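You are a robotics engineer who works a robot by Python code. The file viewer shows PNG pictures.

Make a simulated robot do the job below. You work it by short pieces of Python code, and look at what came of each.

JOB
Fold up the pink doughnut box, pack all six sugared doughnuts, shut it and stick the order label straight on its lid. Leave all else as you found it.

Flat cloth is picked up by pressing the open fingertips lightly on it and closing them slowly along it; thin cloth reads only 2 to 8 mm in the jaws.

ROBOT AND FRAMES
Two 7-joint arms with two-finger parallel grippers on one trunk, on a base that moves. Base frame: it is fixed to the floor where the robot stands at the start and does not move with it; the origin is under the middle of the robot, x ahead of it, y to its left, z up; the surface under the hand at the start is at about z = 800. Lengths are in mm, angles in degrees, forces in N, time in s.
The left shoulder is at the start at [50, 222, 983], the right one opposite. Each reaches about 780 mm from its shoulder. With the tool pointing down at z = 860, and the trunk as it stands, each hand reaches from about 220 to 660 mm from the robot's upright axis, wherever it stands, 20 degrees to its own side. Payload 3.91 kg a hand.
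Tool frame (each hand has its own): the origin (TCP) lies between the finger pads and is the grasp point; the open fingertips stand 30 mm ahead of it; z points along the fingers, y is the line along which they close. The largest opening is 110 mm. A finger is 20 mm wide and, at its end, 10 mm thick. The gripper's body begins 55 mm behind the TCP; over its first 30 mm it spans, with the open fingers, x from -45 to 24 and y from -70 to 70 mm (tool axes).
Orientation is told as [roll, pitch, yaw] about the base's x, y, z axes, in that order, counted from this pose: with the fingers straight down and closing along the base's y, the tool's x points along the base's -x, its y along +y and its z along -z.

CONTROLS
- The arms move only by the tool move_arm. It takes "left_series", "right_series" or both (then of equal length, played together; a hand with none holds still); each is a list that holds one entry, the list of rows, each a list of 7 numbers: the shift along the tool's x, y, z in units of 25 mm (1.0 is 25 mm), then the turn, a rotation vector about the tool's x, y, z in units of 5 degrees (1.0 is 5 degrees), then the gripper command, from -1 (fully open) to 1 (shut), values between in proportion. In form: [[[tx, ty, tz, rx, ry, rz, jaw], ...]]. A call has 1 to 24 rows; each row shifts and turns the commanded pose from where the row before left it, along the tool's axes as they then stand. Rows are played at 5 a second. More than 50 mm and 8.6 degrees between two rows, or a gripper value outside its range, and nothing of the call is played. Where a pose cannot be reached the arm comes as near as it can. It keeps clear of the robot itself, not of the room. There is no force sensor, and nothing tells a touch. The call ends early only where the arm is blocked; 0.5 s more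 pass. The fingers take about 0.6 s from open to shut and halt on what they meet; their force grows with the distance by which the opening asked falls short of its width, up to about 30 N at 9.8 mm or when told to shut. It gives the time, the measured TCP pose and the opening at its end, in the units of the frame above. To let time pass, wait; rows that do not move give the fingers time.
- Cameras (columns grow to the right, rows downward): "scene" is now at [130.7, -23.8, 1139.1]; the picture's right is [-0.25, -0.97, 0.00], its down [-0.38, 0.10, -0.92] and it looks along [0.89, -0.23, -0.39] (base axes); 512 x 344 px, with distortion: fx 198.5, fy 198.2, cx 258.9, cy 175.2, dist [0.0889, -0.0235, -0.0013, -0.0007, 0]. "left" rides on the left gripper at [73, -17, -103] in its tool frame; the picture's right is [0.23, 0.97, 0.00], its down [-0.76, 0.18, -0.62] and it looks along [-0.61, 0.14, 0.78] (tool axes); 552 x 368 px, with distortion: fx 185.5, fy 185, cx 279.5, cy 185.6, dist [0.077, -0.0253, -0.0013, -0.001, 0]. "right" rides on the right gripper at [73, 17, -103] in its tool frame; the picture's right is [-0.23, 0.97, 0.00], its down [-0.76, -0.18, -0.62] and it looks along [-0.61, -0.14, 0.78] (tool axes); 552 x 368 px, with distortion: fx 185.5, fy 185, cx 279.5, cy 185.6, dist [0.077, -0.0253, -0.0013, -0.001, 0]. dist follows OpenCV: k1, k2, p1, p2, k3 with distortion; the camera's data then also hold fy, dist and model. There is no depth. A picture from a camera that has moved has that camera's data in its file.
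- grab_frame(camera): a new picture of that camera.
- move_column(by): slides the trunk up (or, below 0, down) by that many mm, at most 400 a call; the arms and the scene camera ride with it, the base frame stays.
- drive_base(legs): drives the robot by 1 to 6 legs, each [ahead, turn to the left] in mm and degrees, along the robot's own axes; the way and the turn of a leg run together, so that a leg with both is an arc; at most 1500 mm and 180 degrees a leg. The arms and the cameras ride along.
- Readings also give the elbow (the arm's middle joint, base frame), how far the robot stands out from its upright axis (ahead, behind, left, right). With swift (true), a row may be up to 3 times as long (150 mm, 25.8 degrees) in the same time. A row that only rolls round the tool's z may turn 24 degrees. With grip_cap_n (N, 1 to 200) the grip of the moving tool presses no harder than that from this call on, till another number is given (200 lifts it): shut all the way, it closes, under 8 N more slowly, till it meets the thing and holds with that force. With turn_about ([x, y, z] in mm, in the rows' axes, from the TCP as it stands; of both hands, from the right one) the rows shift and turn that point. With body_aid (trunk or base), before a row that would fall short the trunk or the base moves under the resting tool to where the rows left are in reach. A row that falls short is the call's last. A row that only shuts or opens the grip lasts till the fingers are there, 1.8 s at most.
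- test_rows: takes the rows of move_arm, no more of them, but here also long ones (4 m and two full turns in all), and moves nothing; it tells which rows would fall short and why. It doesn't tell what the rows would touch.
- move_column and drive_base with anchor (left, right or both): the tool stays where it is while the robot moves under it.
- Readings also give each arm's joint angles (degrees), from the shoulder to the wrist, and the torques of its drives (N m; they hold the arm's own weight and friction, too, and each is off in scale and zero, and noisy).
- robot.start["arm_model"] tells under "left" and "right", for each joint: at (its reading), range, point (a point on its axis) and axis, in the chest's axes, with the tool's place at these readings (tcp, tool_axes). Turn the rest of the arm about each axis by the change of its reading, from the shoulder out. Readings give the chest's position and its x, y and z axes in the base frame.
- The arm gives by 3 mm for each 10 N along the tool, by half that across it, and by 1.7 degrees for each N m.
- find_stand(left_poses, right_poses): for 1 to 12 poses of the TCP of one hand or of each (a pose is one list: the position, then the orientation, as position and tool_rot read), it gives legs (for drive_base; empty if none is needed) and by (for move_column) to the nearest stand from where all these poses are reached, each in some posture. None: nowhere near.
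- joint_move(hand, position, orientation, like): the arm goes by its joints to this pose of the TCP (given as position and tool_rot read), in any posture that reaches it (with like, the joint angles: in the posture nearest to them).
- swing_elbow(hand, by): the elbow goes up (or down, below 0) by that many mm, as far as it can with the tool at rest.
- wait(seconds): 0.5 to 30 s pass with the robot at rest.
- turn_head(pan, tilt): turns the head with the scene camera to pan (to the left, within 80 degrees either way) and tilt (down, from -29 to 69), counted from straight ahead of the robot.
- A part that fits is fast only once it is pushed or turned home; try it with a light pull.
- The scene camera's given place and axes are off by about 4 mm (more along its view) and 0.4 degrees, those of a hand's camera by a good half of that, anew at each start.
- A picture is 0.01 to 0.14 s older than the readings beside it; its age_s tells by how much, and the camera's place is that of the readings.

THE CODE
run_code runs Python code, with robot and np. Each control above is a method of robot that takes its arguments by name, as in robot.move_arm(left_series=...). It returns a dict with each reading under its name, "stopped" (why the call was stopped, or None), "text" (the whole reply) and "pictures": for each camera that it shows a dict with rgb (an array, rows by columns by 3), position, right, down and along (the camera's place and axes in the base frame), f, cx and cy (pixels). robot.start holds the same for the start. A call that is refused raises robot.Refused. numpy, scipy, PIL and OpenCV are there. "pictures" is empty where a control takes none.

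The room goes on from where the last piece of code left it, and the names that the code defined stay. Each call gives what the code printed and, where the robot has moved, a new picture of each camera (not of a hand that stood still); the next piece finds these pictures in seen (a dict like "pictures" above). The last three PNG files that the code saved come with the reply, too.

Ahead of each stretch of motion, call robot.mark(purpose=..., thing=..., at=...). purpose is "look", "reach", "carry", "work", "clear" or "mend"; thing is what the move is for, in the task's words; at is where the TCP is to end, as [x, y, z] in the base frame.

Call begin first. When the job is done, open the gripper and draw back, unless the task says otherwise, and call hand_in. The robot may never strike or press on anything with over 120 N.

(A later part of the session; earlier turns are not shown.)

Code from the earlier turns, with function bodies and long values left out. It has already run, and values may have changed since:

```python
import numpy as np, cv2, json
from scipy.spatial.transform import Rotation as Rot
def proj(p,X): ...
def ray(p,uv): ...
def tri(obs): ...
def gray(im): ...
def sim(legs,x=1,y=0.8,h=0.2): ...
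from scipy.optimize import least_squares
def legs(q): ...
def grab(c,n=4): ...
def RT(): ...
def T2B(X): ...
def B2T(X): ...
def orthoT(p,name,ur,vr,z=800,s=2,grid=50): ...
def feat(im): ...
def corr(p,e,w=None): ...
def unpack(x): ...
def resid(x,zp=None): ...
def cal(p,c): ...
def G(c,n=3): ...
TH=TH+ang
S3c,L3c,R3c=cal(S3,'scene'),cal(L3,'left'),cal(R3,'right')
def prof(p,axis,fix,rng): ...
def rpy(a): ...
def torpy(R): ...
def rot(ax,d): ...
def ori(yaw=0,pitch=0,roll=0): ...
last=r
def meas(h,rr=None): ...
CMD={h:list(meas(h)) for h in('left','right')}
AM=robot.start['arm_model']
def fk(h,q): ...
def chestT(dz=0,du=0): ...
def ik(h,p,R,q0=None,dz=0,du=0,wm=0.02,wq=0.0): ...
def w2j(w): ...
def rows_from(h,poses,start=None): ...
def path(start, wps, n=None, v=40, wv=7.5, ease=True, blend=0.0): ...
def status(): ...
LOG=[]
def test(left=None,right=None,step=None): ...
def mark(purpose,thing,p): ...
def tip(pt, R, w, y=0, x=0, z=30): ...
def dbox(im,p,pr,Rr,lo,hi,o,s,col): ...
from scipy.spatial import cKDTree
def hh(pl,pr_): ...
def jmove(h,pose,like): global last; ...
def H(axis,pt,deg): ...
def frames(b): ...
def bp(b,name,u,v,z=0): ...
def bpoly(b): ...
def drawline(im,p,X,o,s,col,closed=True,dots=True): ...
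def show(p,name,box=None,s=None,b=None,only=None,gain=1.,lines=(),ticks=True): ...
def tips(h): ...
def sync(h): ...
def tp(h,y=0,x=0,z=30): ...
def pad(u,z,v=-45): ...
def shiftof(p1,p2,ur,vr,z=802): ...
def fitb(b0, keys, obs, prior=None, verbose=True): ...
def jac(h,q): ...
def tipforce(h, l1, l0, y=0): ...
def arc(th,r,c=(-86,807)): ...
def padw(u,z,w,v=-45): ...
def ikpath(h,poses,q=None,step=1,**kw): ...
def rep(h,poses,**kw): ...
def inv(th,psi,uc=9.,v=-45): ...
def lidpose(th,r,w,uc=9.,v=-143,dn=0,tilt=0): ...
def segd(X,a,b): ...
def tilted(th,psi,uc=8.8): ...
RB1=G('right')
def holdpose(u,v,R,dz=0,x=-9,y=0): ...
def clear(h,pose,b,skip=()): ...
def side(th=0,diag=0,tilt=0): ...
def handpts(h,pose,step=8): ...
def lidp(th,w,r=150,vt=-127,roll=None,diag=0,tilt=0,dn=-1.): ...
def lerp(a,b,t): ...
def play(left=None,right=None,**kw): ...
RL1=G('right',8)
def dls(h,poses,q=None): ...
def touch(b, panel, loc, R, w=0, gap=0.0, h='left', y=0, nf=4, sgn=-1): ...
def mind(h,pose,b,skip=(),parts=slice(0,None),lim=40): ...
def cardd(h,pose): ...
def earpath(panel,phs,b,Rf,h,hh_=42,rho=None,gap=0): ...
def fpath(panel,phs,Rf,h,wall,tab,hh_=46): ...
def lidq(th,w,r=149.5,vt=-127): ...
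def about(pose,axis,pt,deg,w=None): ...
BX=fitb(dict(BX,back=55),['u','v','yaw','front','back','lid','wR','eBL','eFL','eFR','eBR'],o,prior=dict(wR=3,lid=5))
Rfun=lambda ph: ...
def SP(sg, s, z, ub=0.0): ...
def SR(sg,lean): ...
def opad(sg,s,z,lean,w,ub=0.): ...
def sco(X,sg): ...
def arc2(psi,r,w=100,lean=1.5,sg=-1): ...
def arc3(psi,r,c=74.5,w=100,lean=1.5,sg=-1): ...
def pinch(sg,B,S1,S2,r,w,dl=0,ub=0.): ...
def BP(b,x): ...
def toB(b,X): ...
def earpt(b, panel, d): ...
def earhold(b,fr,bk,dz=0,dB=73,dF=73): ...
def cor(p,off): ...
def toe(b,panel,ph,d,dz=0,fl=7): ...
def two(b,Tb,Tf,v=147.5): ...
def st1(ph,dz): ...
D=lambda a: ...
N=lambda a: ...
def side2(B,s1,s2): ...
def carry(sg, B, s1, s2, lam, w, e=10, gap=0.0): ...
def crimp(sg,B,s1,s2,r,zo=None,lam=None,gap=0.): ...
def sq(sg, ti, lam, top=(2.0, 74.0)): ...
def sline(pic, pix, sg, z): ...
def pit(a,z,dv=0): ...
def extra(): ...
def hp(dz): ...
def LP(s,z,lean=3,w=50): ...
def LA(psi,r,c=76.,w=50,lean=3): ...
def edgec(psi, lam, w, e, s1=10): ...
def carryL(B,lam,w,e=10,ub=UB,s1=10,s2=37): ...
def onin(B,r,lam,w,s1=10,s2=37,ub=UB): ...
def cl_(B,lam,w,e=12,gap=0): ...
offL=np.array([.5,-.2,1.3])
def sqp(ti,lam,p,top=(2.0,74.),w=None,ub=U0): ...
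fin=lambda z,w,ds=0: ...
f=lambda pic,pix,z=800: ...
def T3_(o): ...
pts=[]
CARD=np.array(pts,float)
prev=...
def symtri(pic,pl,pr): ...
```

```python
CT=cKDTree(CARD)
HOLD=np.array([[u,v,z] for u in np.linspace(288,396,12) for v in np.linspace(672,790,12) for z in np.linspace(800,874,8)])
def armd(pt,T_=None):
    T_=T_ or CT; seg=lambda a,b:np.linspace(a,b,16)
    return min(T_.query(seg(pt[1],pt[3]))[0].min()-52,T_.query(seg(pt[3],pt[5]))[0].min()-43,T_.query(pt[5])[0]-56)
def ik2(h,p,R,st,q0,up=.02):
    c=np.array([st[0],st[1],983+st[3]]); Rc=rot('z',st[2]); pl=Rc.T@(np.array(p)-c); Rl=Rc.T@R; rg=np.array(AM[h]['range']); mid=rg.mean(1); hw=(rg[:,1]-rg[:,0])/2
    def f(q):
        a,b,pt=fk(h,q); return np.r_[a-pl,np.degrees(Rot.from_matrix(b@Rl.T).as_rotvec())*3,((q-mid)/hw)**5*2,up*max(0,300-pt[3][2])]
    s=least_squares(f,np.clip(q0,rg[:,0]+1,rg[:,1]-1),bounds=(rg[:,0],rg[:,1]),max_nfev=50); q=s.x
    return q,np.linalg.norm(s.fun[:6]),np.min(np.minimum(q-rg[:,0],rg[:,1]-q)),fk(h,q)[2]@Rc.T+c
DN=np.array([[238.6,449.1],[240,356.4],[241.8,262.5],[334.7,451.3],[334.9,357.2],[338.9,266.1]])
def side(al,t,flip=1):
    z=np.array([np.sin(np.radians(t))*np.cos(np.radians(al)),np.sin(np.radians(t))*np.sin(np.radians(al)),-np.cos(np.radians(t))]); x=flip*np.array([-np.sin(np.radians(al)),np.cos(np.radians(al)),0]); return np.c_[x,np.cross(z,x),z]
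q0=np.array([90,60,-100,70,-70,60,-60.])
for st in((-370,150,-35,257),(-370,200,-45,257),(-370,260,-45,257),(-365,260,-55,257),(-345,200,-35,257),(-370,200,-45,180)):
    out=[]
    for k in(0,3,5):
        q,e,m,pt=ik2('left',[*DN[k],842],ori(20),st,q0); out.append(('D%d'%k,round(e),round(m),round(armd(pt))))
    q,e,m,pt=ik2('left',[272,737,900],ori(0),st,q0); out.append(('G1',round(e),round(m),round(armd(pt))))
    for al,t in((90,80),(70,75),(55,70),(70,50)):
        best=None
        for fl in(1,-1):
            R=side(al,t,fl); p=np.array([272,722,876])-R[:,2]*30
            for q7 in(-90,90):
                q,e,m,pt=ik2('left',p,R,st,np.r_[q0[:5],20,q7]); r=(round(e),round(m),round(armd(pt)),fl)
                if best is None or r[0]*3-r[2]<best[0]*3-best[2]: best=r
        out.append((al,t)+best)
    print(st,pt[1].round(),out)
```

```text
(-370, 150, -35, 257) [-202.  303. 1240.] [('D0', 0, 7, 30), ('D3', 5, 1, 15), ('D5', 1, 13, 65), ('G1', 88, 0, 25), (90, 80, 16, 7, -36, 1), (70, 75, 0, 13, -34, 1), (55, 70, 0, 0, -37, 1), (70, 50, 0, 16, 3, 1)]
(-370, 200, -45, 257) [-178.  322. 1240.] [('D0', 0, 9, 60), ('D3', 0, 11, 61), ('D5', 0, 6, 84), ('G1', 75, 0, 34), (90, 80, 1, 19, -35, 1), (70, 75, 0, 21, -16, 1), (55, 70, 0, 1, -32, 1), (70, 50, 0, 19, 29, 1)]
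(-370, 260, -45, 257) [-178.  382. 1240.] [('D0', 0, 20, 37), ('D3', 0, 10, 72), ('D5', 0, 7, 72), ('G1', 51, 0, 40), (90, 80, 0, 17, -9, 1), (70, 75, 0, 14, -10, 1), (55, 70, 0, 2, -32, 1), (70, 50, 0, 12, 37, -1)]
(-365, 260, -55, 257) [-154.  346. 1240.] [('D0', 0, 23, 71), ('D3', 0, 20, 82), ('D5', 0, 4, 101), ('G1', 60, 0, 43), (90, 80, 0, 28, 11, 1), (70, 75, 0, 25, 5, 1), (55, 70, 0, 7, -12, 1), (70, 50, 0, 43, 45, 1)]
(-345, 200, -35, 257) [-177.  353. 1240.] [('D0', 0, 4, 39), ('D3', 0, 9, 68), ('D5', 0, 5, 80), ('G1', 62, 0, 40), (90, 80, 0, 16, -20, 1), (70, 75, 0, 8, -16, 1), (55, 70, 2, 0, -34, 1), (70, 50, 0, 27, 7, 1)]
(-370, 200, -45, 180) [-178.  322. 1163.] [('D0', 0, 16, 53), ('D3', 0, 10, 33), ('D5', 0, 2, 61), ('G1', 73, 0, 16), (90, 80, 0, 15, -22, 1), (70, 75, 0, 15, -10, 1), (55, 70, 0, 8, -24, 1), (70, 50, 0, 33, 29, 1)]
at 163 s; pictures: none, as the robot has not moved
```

```python
def rdist(pic,pix,X):
    o=B2T(pic['position']); d=RT().T@ray(pic,[pix])[0]; n=np.array([-d[1],d[0]])/np.hypot(d[0],d[1]); return float((np.array(X[:2])-o[:2])@n)
for k,(a,b) in {0:((78.8,69),(113.7,70)),1:((115,71),(148.3,70)),2:((151.5,70.5),(181.5,71)),3:((95.3,54),(127.3,54)),4:((129.5,55),(157,55)),5:((160.5,56),(188.6,56))}.items():
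    print('S',k,round(rdist(S3c,b,DN[k])-rdist(S3c,a,DN[k]),1),end='; ')
for k,(a,b) in {0:((339.5,106),(362.5,105)),1:((346.3,114),(374,113)),2:((356.5,124),(387.5,122.5)),3:((365.7,103),(391,103)),4:((376.7,111),(405.5,110)),5:((390.7,121),(424.5,120))}.items():
    print('R',k,round(rdist(RL1,b,DN[k])-rdist(RL1,a,DN[k]),1),end='; ')
print()
for st,bx in(((-370,300,-45,257),(-55,0)),((-370,340,-45,257),(-55,35)),((-365,380,-45,257),(-55,75)),((-350,360,-35,257),(-60,130)),((-370,340,-45,200),(-55,35))):
    out=[]
    for k in(0,3,5):
        q,e,m,pt=ik2('left',[*DN[k],842],ori(20),st,q0,up=.01); out.append(('D%d'%k,round(e),round(m),round(armd(pt))))
    q,e,m,pt=ik2('left',[272,737,900],ori(0),st,q0,up=.01); out.append(('G1',round(e),round(m),round(armd(pt))))
    for al,t in((90,80),(70,80),(55,75)):
        best=None
        for fl in(1,-1):
            R=side(al,t,fl); p=np.array([272,722,876])-R[:,2]*30
            for q7 in(-90,90):
                q,e,m,pt=ik2('left',p,R,st,np.r_[q0[:5],20,q7]); r=(round(e),round(m),round(armd(pt)),fl)
                if best is None or r[0]*3-r[2]<best[0]*3-best[2]: best=r
        out.append((al,t)+best)
    for a in((44,-85),(-44,85)):
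        P=rot('z',st[2])@[*a,0]+[*bx,842]; q,e,m,pt=ik2('left',P,ori(st[2]+45),st,q0,up=.005); out.append(('box',round(e),round(m),round(armd(pt))))
    print(st,pt[1].round(),out)
```

```text
S 0 72.2; S 1 78.2; S 2 75.0; S 3 78.8; S 4 72.9; S 5 80.0; R 0 76.9; R 1 81.0; R 2 76.7; R 3 80.0; R 4 77.4; R 5 76.2; 
(-370, 300, -45, 257) [-178.  422. 1240.] [('D0', 0, 32, 38), ('D3', 0, 26, 65), ('D5', 0, 26, 47), ('G1', 36, 0, 42), (90, 80, 0, 13, 0, 1), (70, 80, 0, 10, -10, 1), (55, 75, 0, 4, -31, 1), ('box', 0, 11, 192), ('box', 0, 24, 99)]
(-370, 340, -45, 257) [-178.  462. 1240.] [('D0', 0, 25, 44), ('D3', 0, 25, 68), ('D5', 2, 8, 20), ('G1', 21, 0, 42), (90, 80, 0, 10, 6, 1), (70, 80, 0, 6, -5, 1), (55, 75, 0, 7, -28, 1), ('box', 0, 9, 175), ('box', 0, 24, 86)]
(-365, 380, -45, 257) [-173.  502. 1240.] [('D0', 0, 21, 51), ('D3', 0, 23, 73), ('D5', 9, 6, 17), ('G1', 6, 0, 44), (90, 80, 0, 8, 14, 1), (70, 80, 0, 3, 3, 1), (55, 75, 0, 5, -21, 1), ('box', 0, 9, 151), ('box', 0, 24, 67)]
(-350, 360, -35, 257) [-182.  513. 1240.] [('D0', 0, 17, 51), ('D3', 0, 22, 63), ('D5', 18, 6, 14), ('G1', 4, 0, 42), (90, 80, 0, 6, 3, 1), (70, 80, 0, 0, -2, 1), (55, 75, 0, 0, -24, 1), ('box', 0, 11, 102), ('box', 0, 21, 51)]
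(-370, 340, -45, 200) [-178.  462. 1183.] [('D0', 0, 32, 20), ('D3', 0, 23, 50), ('D5', 0, 24, 27), ('G1', 19, 0, 24), (90, 80, 0, 4, 7, 1), (70, 80, 0, 6, -19, 1), (55, 75, 0, 1, -15, 1), ('box', 0, 13, 152), ('box', 0, 24, 71)]
at 163 s; pictures: none, as the robot has not moved
```

```python
Rx=G('right',10); Sx=G('scene',10)
for t in(-48,48): print(proj(Rx,T2B(BP(BX,[t,-133,1.5]))).round(),proj(Sx,T2B(BP(BX,[t,-133,1.5]))).round())
show(Rx,'r.png',box=(0,60,170,260),s=6,gain=2.4); show(Sx,'s.png',box=(300,90,380,200),s=9,gain=2.2)
```

```text
[[ 36. 165.]] [[335. 172.]]
[[149. 254.]] [[325. 137.]]
at 163 s; pictures: r.png, s.png
```

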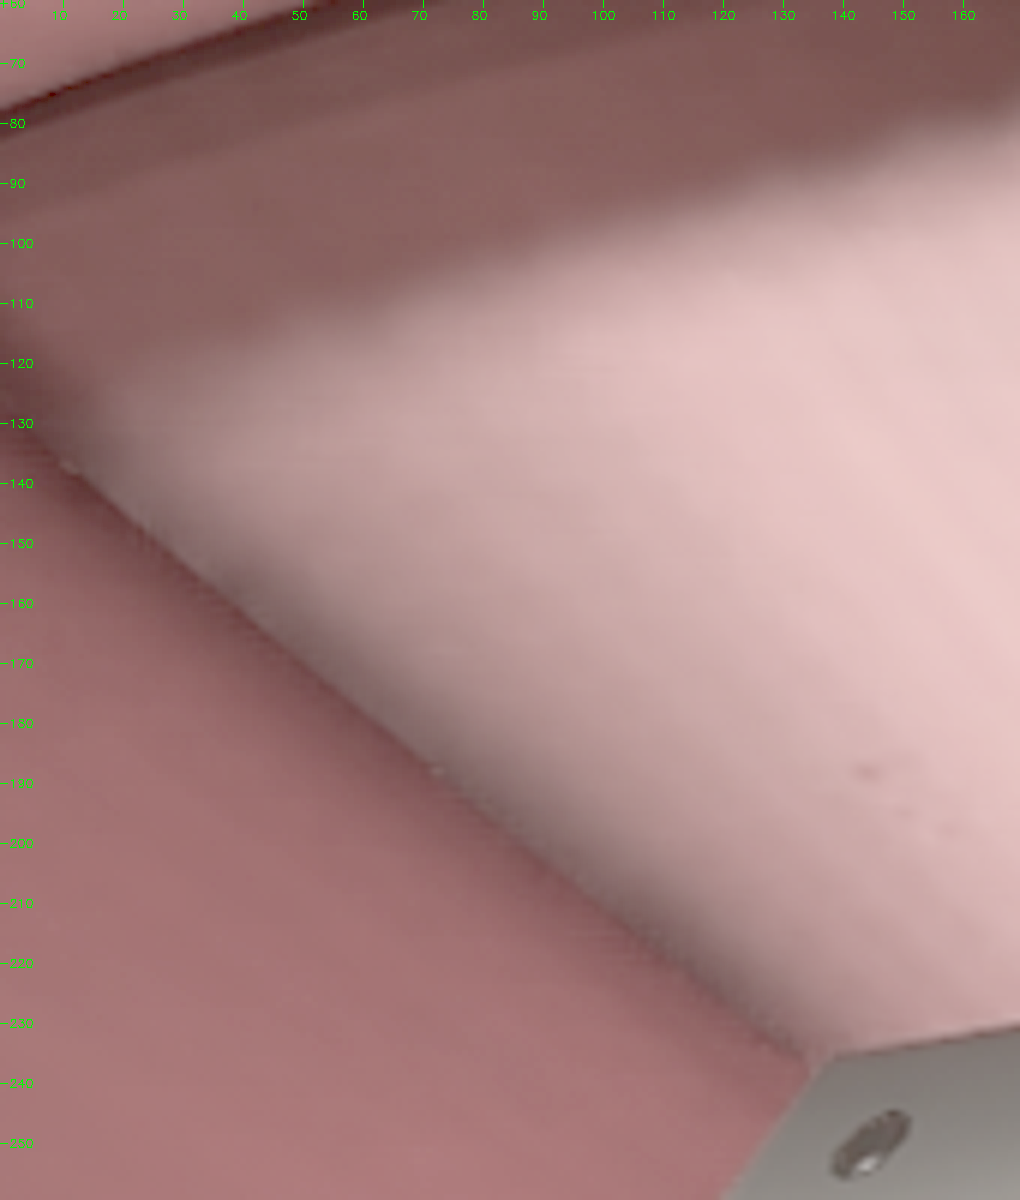

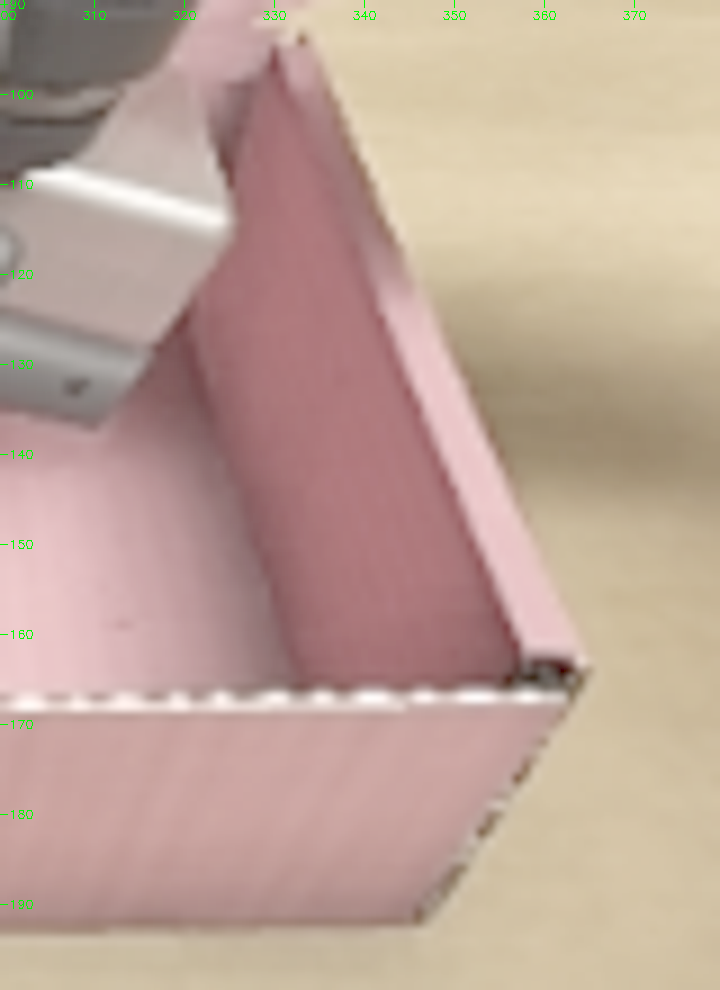

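```python
c=tuple(CMD['right']); park=(np.array([-160.,-310,935]),ori(-10),40.)
PR=path(c,[(c[0]+[0,-8,70],lerp(c,park,.3)[1],0.),(c[0]+[-15,-70,108],lerp(c,park,.7)[1],10.),park],blend=.7,v=42)
g=cor(fin(17,28,1.0),offL); cl=tuple(CMD['left']); PL=[lerp(cl,g,t) for t in(.3,.7,1)]
print([(mind('right',p,dict(BX,oL=90,tL=90,iL=90,eFL=90,eBL=90),lim=18,skip=('base',)),round(hh(g,p))) for p in PR])
mark('clear','the folded box',park[0]); play(left=PL,right=PR)
BX.update(oL=90,tL=90,iL=90,eFL=90,eBL=90)
Sx=G('scene'); Lx=G('left'); Rx=G('right')
show(Sx,'s.png',box=(100,0,460,220),b=BX); show(Lx,'l.png',box=(230,60,420,220),gain=1.8)
```

```text
[({}, 44), ({}, 42), ({}, 60), ({}, 92), ({}, 120), ({}, 152), ({}, 186), ({}, 221), ({}, 258), ({}, 287), ({}, 302)]
left p [-68.2 131.  846.5] rpy [  8.7 -31.5  -3.1] w 27.6 | meas-cmd [ 1.8 -0.5 -0.2] [-0.1  0.2  0.5] q [ 125   34 -119  134 -107   75  -81] elb [-194.  371. 1122.]
right p [-158.2 -307.6  933.1] rpy [  0.3  -0.1 -10.1] w 40.4 | meas-cmd [ 1.8  2.4 -1.9] [ 0.3 -0.2 -0.1] q [ 124   79  -95  128  -66  108 -116] elb [-331. -518. 1021.]
t 166.7 chest [-454.   -6.  984.] stopped None
at 167 s; pictures: scene, right, left, s.png, l.png
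```

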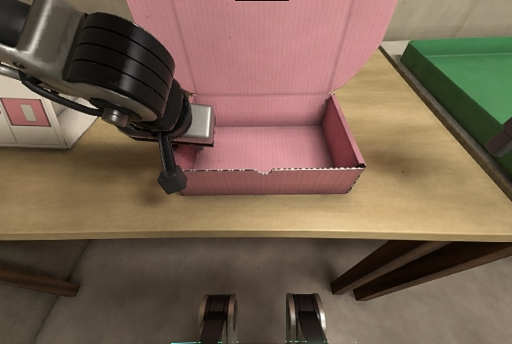

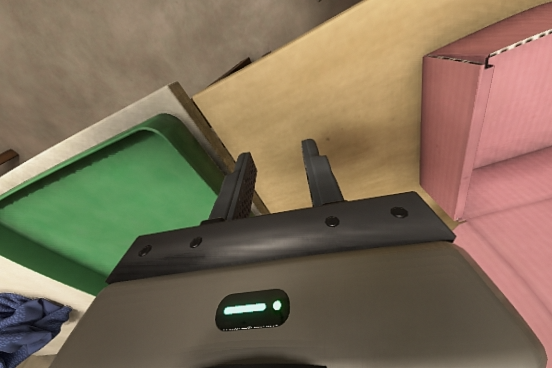

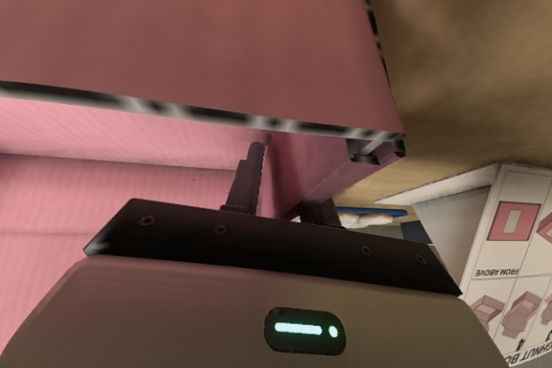

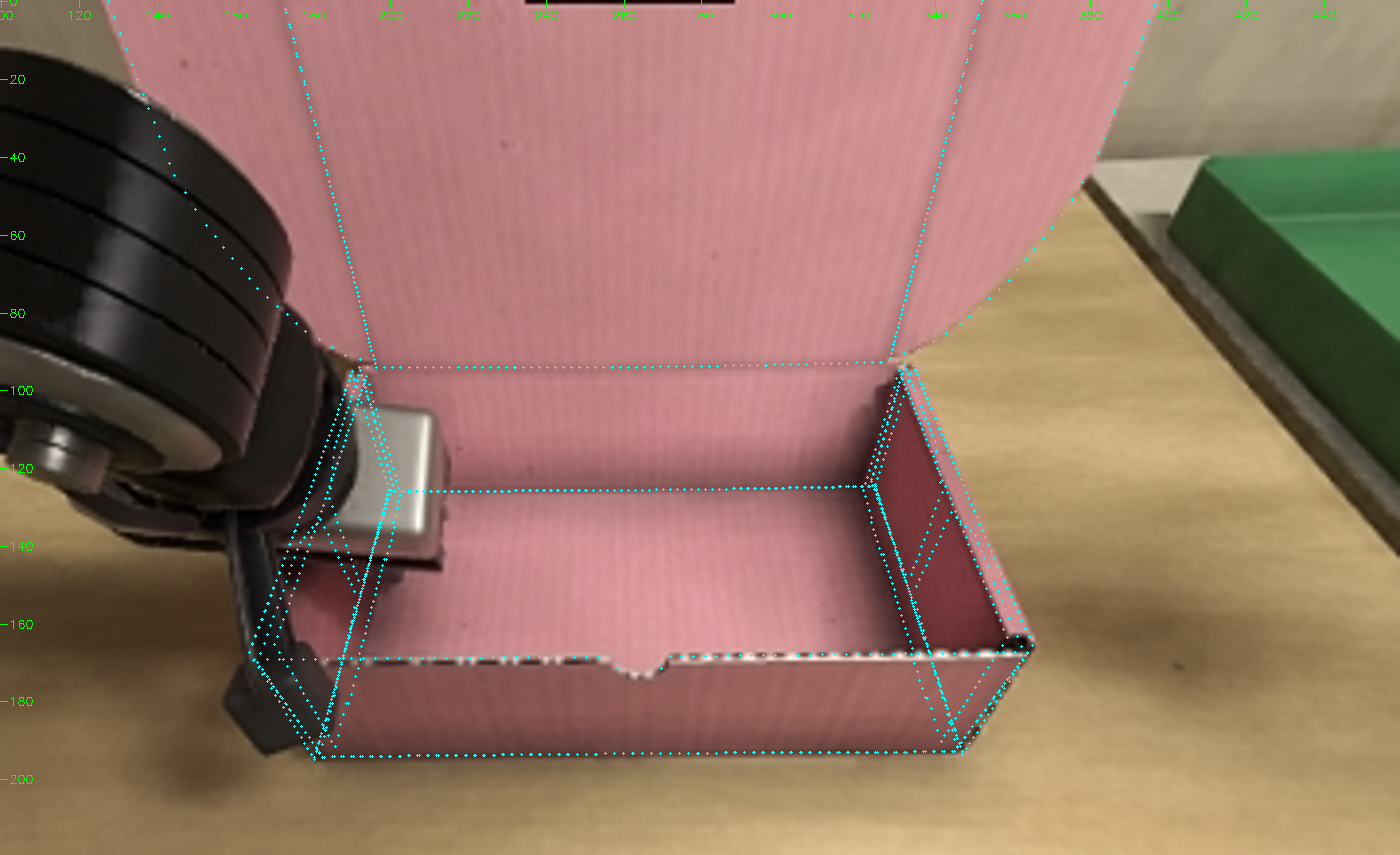

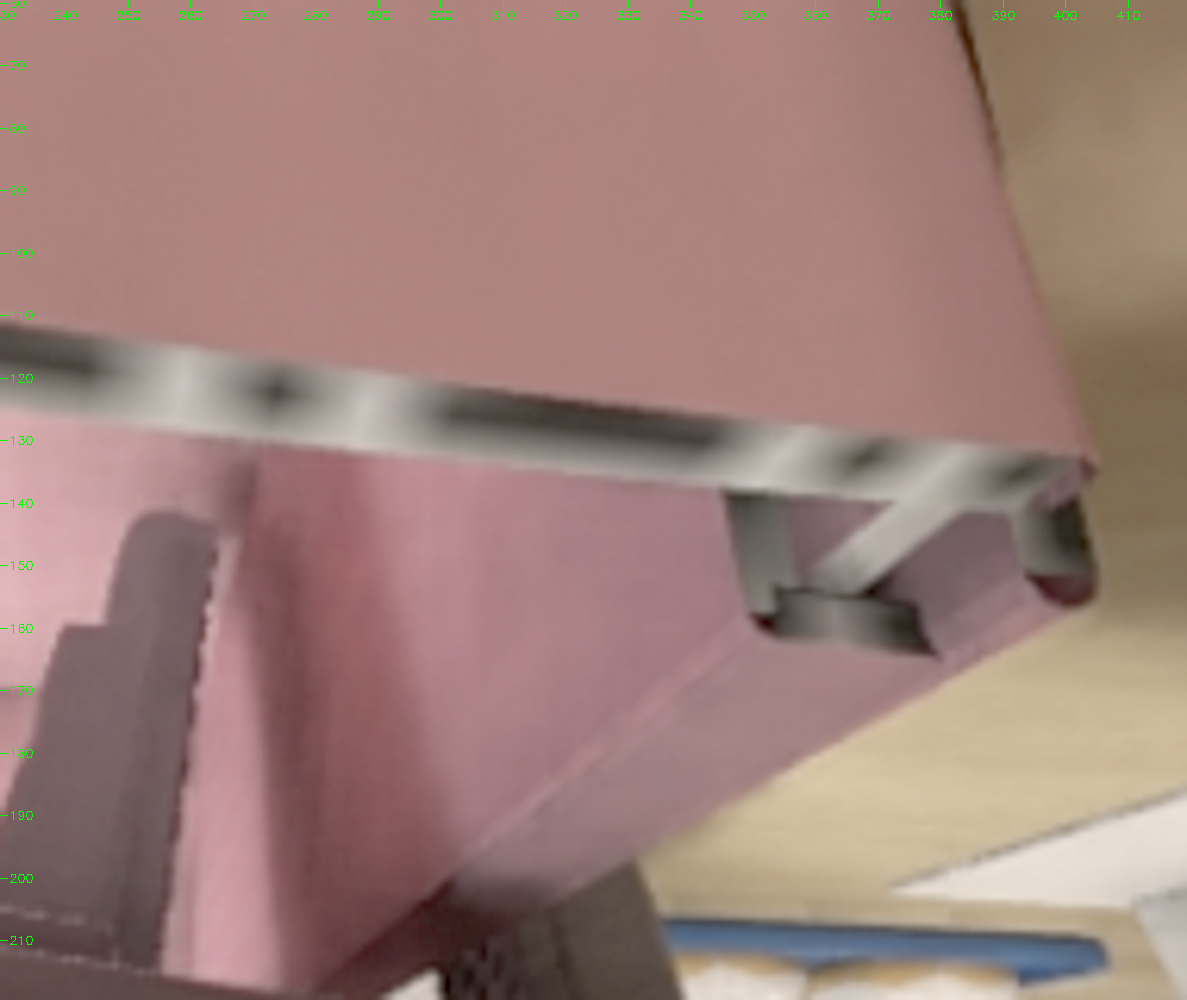

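```python
offL=np.array([1.2,-.3,.5])
def grip(w,z=19): return sqp(np.array([-8.8,z]),0,32,top=(1.2,74),w=w,ub=4.5)
G0=grip(5.); c0=np.array([BX['u'],BX['v'],800]); c1=np.array([-42,28,800.]); dy=-45-BX['yaw']
def slid(p,t): q=about(p,'z',c0,dy*t); return (q[0]+(c1-c0)*t,q[1],p[2])
ts=[.03,.1,.2,.32,.44,.56,.68,.8,.9,.97,1]
PL=[grip(24),grip(14),G0,G0]+[slid(G0,t) for t in ts]
for p,(q,pt) in list(zip(PL,dls('left',PL)))[2::3]: print(p[0].round(),q.round(),pt[3].round(),round(armd(pt)),cardd('left',p))
for t in(.5,1): print(mind('right',tuple(CMD['right']),dict(BX,u=(c0+(c1-c0)*t)[0],v=(c0+(c1-c0)*t)[1],yaw=BX['yaw']+dy*t),lim=150))
PL=[cor(p,offL) for p in PL]; t=test(left=PL)
```

```text
[-70. 130. 849.] [ 124.   40. -119.  136. -109.   71.  -80.] [-206.  397. 1111.] 226 197
[-56. 134. 849.] [ 124.   42. -119.  134. -110.   67.  -88.] [-212.  407. 1106.] 219 188
[-12. 139. 849.] [ 122.   47. -121.  125. -105.   55. -116.] [-222.  425. 1091.] 186 162
[ 31. 135. 849.] [ 118.   46. -120.  113.  -92.   46. -149.] [-213.  422. 1080.] 146 142
[ 52. 128. 849.] [ 115.   44. -117.  105.  -82.   46. -168.] [-201.  415. 1070.] 126 130
{'wR': 110}
{'lid': 134, 'flap': 138, 'wR': 75}
every row is in reach
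at 167 s; pictures: scene
```

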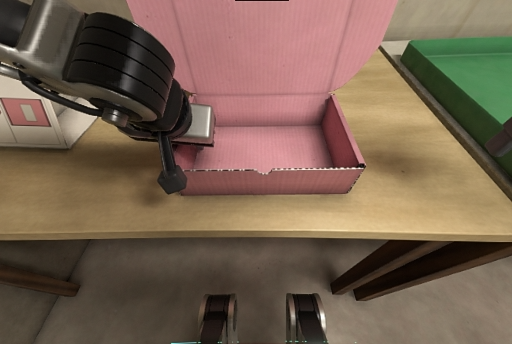

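```python
mark('carry','the folded box, turned toward the packing stand',PL[-1][0]); ok=play(left=PL)
BX.update(u=-42.,v=28.,yaw=-45.)
if ok:
    c=tuple(CMD['left']); ready=(np.array([-50.,215,935]),ori(25),60.)
    P2=[(c[0],c[1],26.)]+path((c[0],c[1],26.),[(c[0]+[0,0,45],lerp(c,ready,.06)[1],34.),(c[0]+[-8,8,84],lerp(c,ready,.3)[1],40.),ready],blend=.5,wv=8)
    print([mind('left',p,BX,lim=8) for p in P2],[cardd('left',p) for p in P2])
Sx=G('scene'); show(Sx,'s.png',box=(100,0,460,260),b=BX)
```

```text
left p [ 51.9 127.2 850.8] rpy [ -0.1 -31.8 -44.7] w 9.0 | meas-cmd [ 0.7 -0.7  2.1] [0.1 0.2 0.2] q [ 114   44 -116  104  -82   47 -168] elb [-199.  415. 1066.]
right p [-158.4 -307.6  932.7] rpy [  0.3  -0.1 -10.1] w 40.4 | meas-cmd [ 1.6  2.4 -2.3] [ 0.3 -0.2 -0.1] q [ 124   79  -95  128  -66  108 -116] elb [-333. -514. 1024.]
t 170.2 chest [-455.   -7.  983.] stopped None
[{}, {}, {}, {}, {}, {}, {}, {}, {}, {}, {}, {}, {}] [130, 135, 145, 149, 155, 155, 152, 143, 135, 129, 128, 129, 128]
at 170 s; pictures: scene, left, s.png
```

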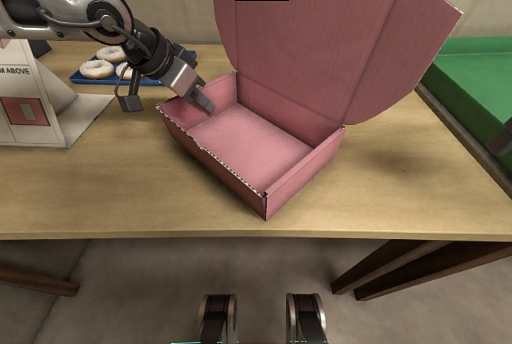

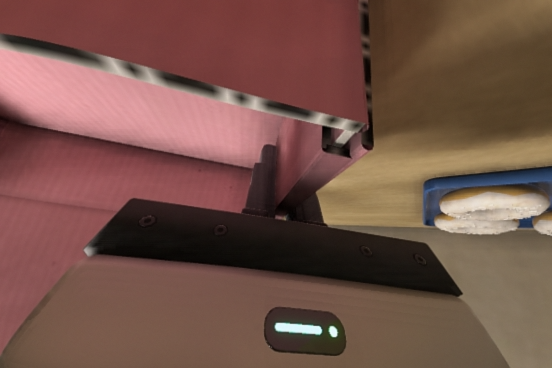

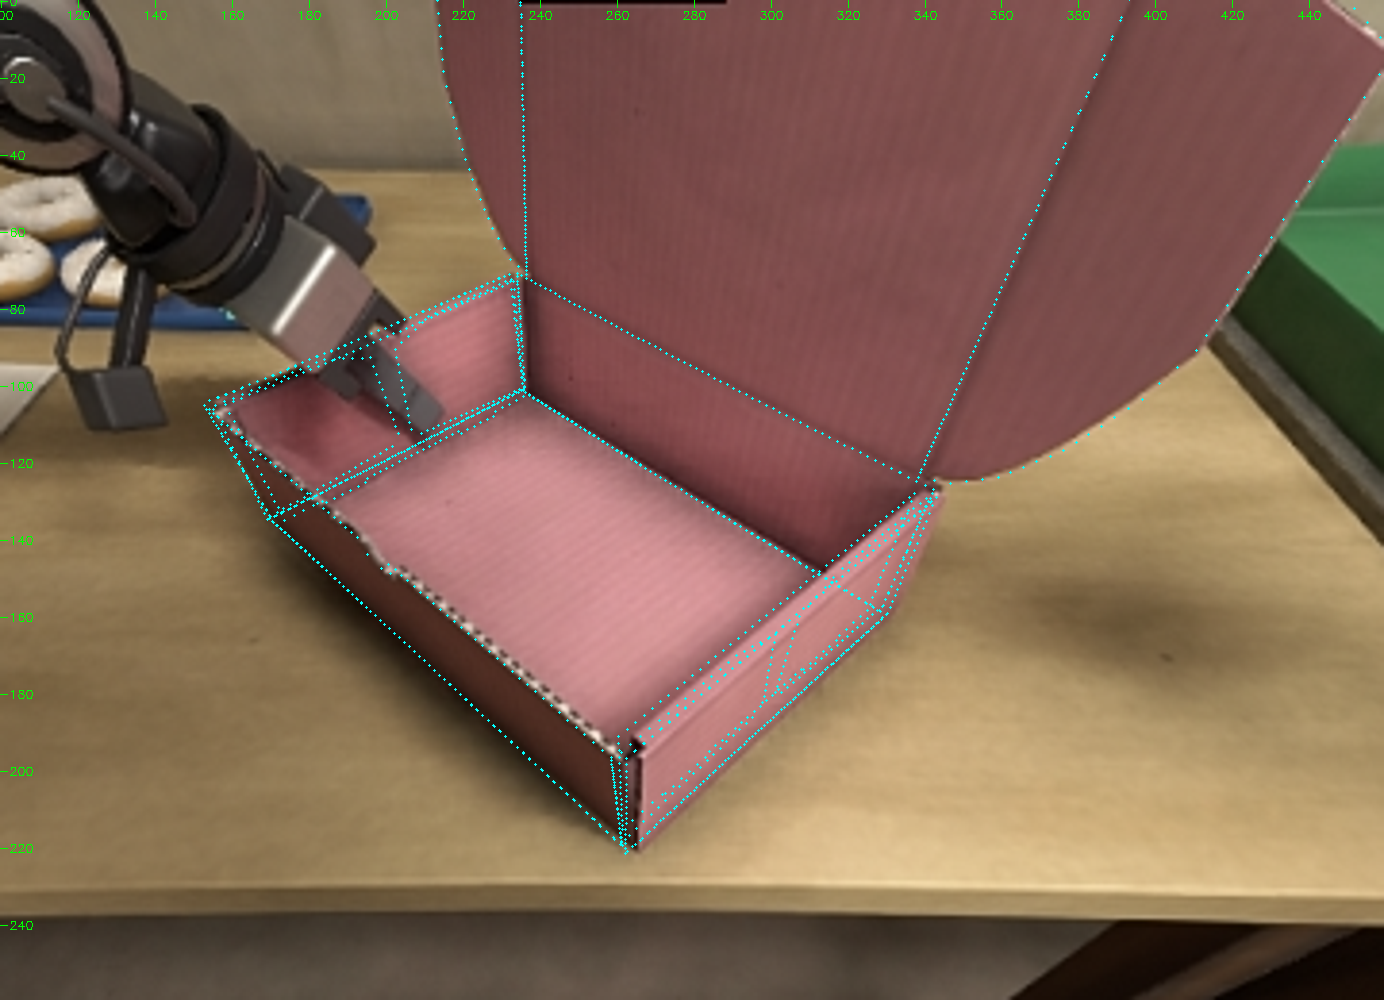

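```python
mark('clear','the folded box',ready[0]); play(left=P2)
def resync(r):
    global last
    last=r; LOG.append({k_:v_ for k_,v_ in r.items() if k_!='pictures'})
    for h in('left','right'):
        p,R,w=meas(h); CMD[h]=[p,R,CMD[h][2]]
    x,y,hd=r['robot x, y, heading']; print('robot T',B2T([x,y,0]).round(),round(hd-np.degrees(TH),1),'stands out',r['stands out'],'trunk',r['trunk travel left (down, up)'],r['stopped'])
mark('reach','doughnuts on the tray: trunk up to reach over the card',ready[0]+[0,0,255])
resync(robot.move_column(by=255)); status()
Sx=G('scene'); show(Sx,'s.png',b=BX)
```

```text
left p [-48.5 215.  934.4] rpy [ 0.2  0.1 25. ] w 60.4 | meas-cmd [ 1.5  0.  -0.6] [ 0.1  0.2 -0. ] q [ 138   45 -124  106  -58   85 -107] elb [-254.  418. 1139.]
right p [-158.4 -307.7  932.6] rpy [  0.3  -0.1 -10.1] w 40.4 | meas-cmd [ 1.6  2.3 -2.4] [ 0.3 -0.2 -0.1] q [ 124   79  -95  128  -66  108 -116] elb [-335. -514. 1023.]
t 173.5 chest [-456.   -7.  984.] stopped None
robot T [-454.   -7.    0.] 0.8 stands out [459.0, 293.0, 493.0, 574.0] trunk [-480.0, 2.0] None
left p [ -48.6  214.1 1189.1] rpy [ 0.2  0.2 25. ] w 60.4 | meas-cmd [0. 0. 0.] [0. 0. 0.] q [ 138   45 -124  105  -58   85 -107] elb [-253.  415. 1396.]
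right p [-159.  -308.5 1186.4] rpy [  0.3  -0.1 -10.1] w 40.4 | meas-cmd [0. 0. 0.] [0. 0. 0.] q [ 126   79  -97  128  -66  108 -117] elb [-335. -517. 1282.]
t 177.1 chest [-456.   -7. 1237.] stopped None
at 177 s; pictures: scene, right, left, s.png
```

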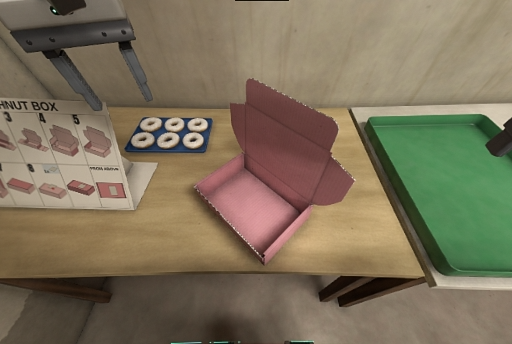

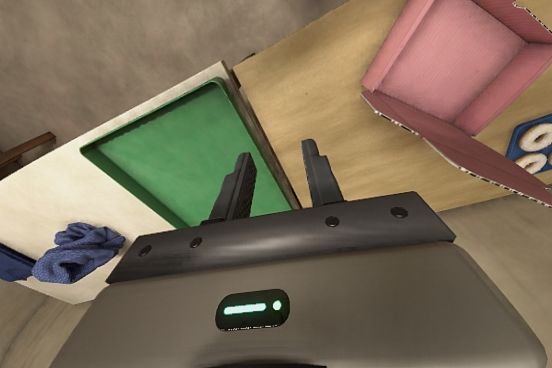

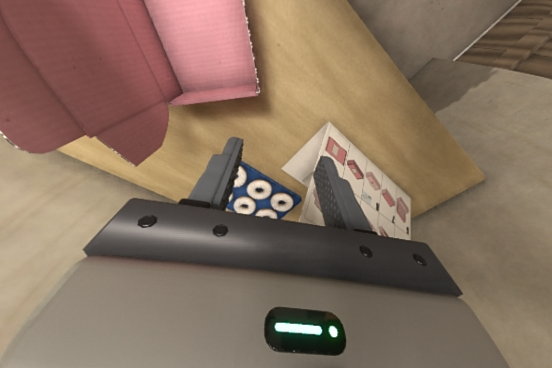

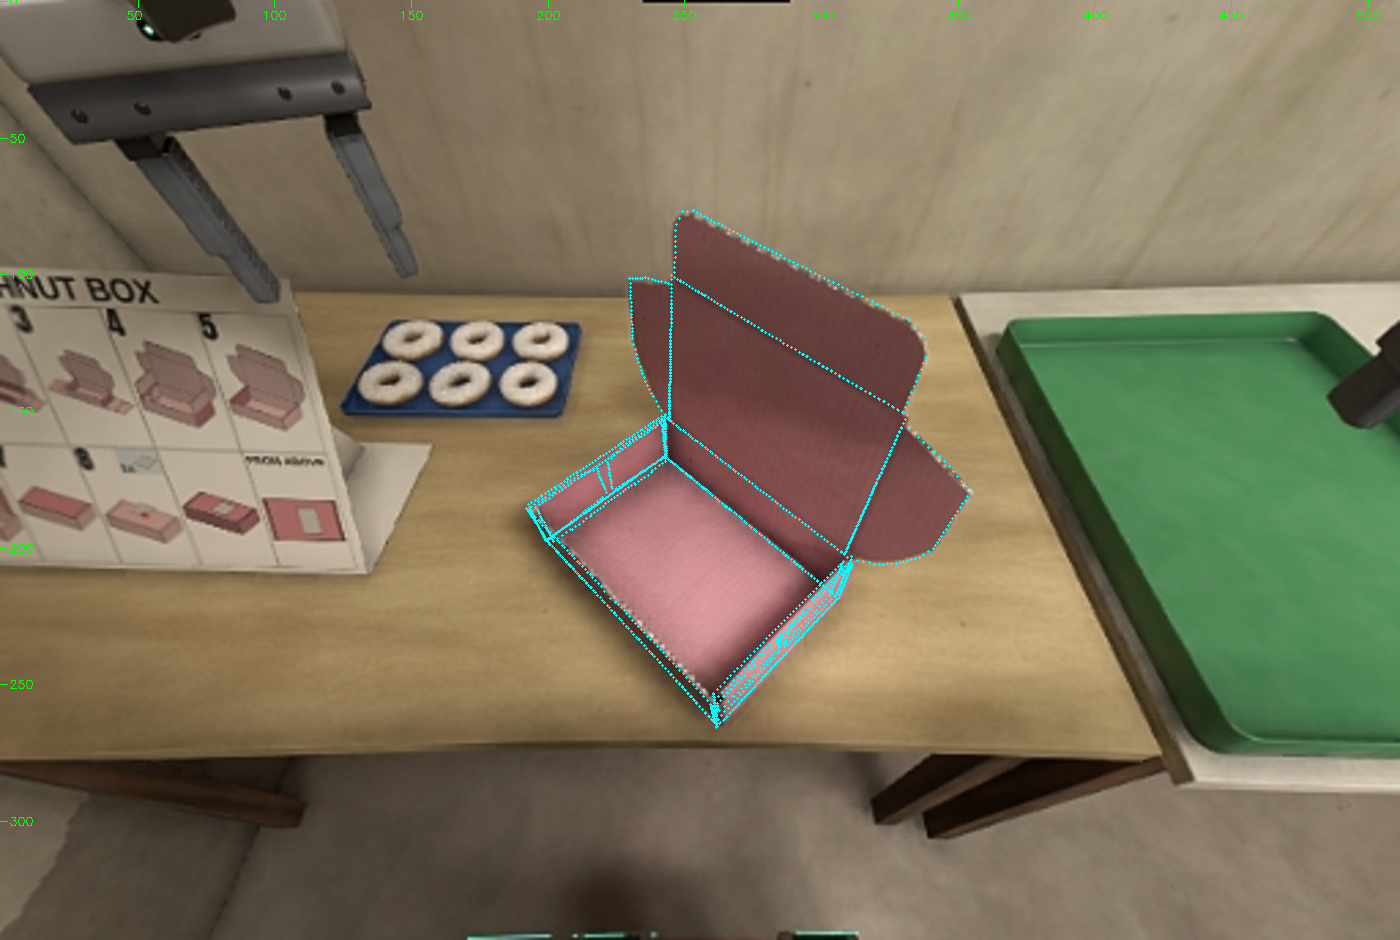

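```python
mark('reach','doughnuts on the tray: drive to the packing stand',[-10,290,1189])
resync(robot.drive_base(legs=[[0,-90.8],[-417,0],[0,45]])); status()
Sx=G('scene'); Lx=G('left'); Rx=G('right'); show(Sx,'s.png',b=BX)
```

```text
robot T [-467.  414.    0.] -43.4 stands out [459.0, 293.0, 492.0, 575.0] trunk [-480.0, 3.0] None
left p [ -20.1  284.6 1189.8] rpy [  0.1   0.  -18.9] w 60.4 | meas-cmd [0. 0. 0.] [0. 0. 0.] q [ 138   45 -124  105  -58   85 -106] elb [ -21.  573. 1396.]
right p [-462.2  -10.7 1187.1] rpy [  0.4  -0.1 -54.5] w 40.4 | meas-cmd [0. 0. 0.] [0. 0. 0.] q [ 126   79  -96  128  -66  108 -116] elb [-735.  -36. 1282.]
t 185.6 chest [-463.  411. 1237.] stopped None
at 186 s; pictures: scene, right, left, s.png
```

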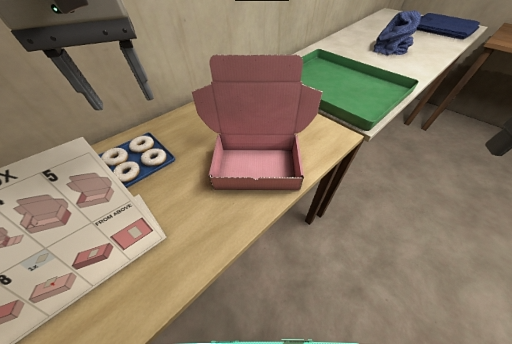

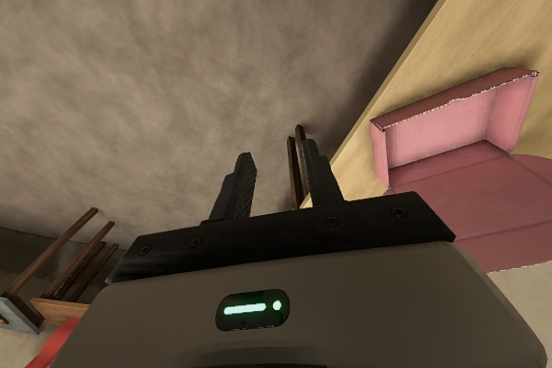

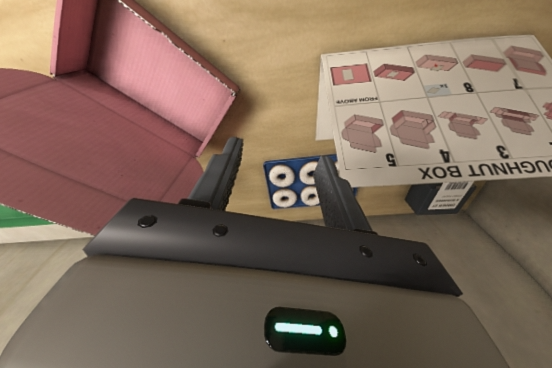

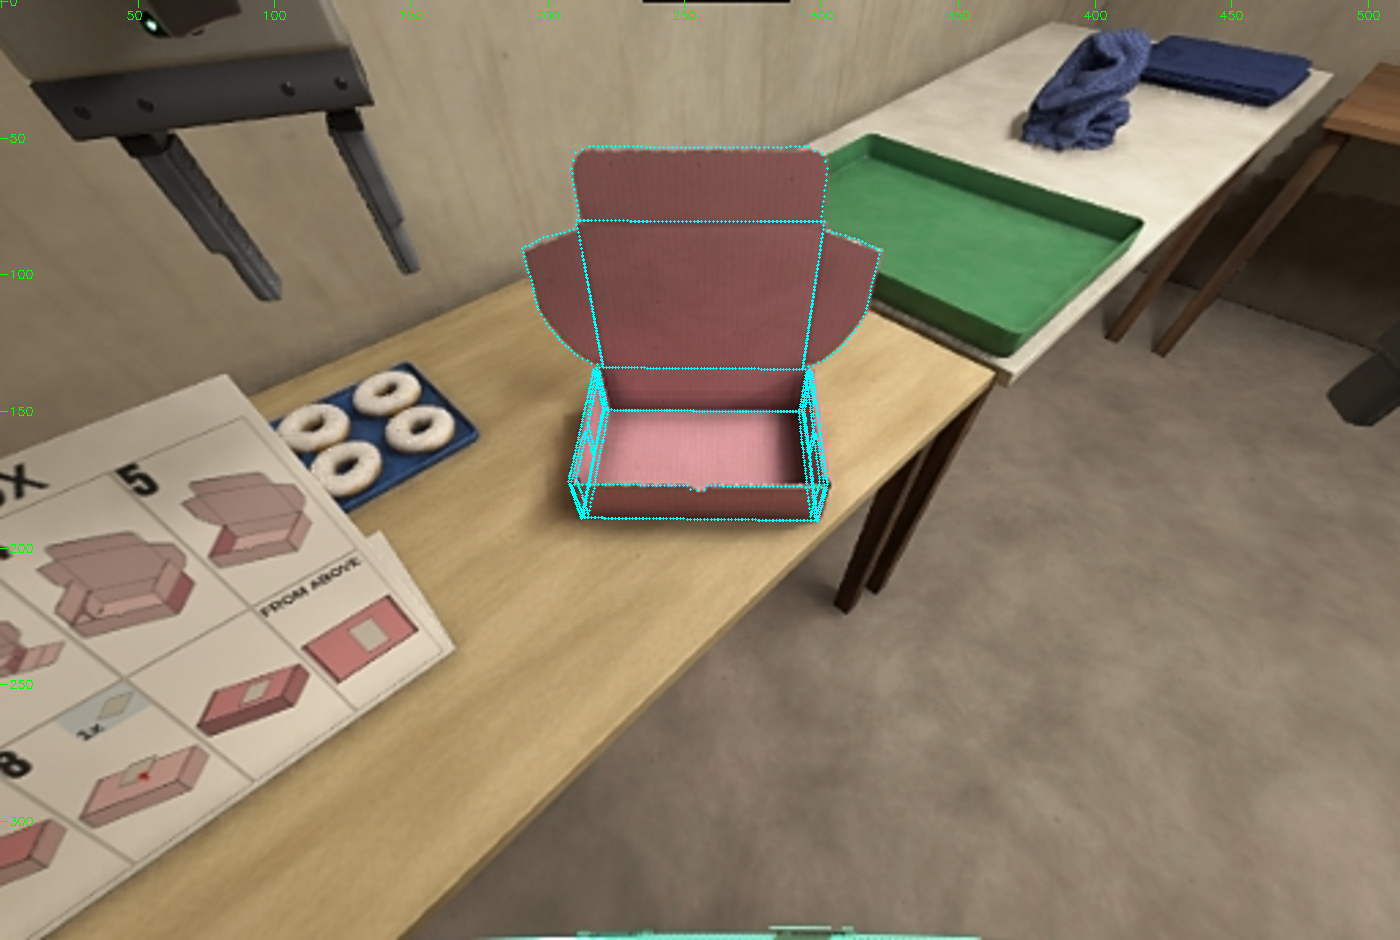

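```python
LA1=G('left',10); SA1=G('scene',10)
show(LA1,'a.png',box=(390,165,500,230),s=12,gain=1.2); show(LA1,'b.png',box=(310,30,552,190),s=5.8,gain=1.1); show(SA1,'c.png',box=(0,190,180,330),s=7.5,gain=1.1)
```

```text
at 186 s; pictures: a.png, b.png, c.png
```

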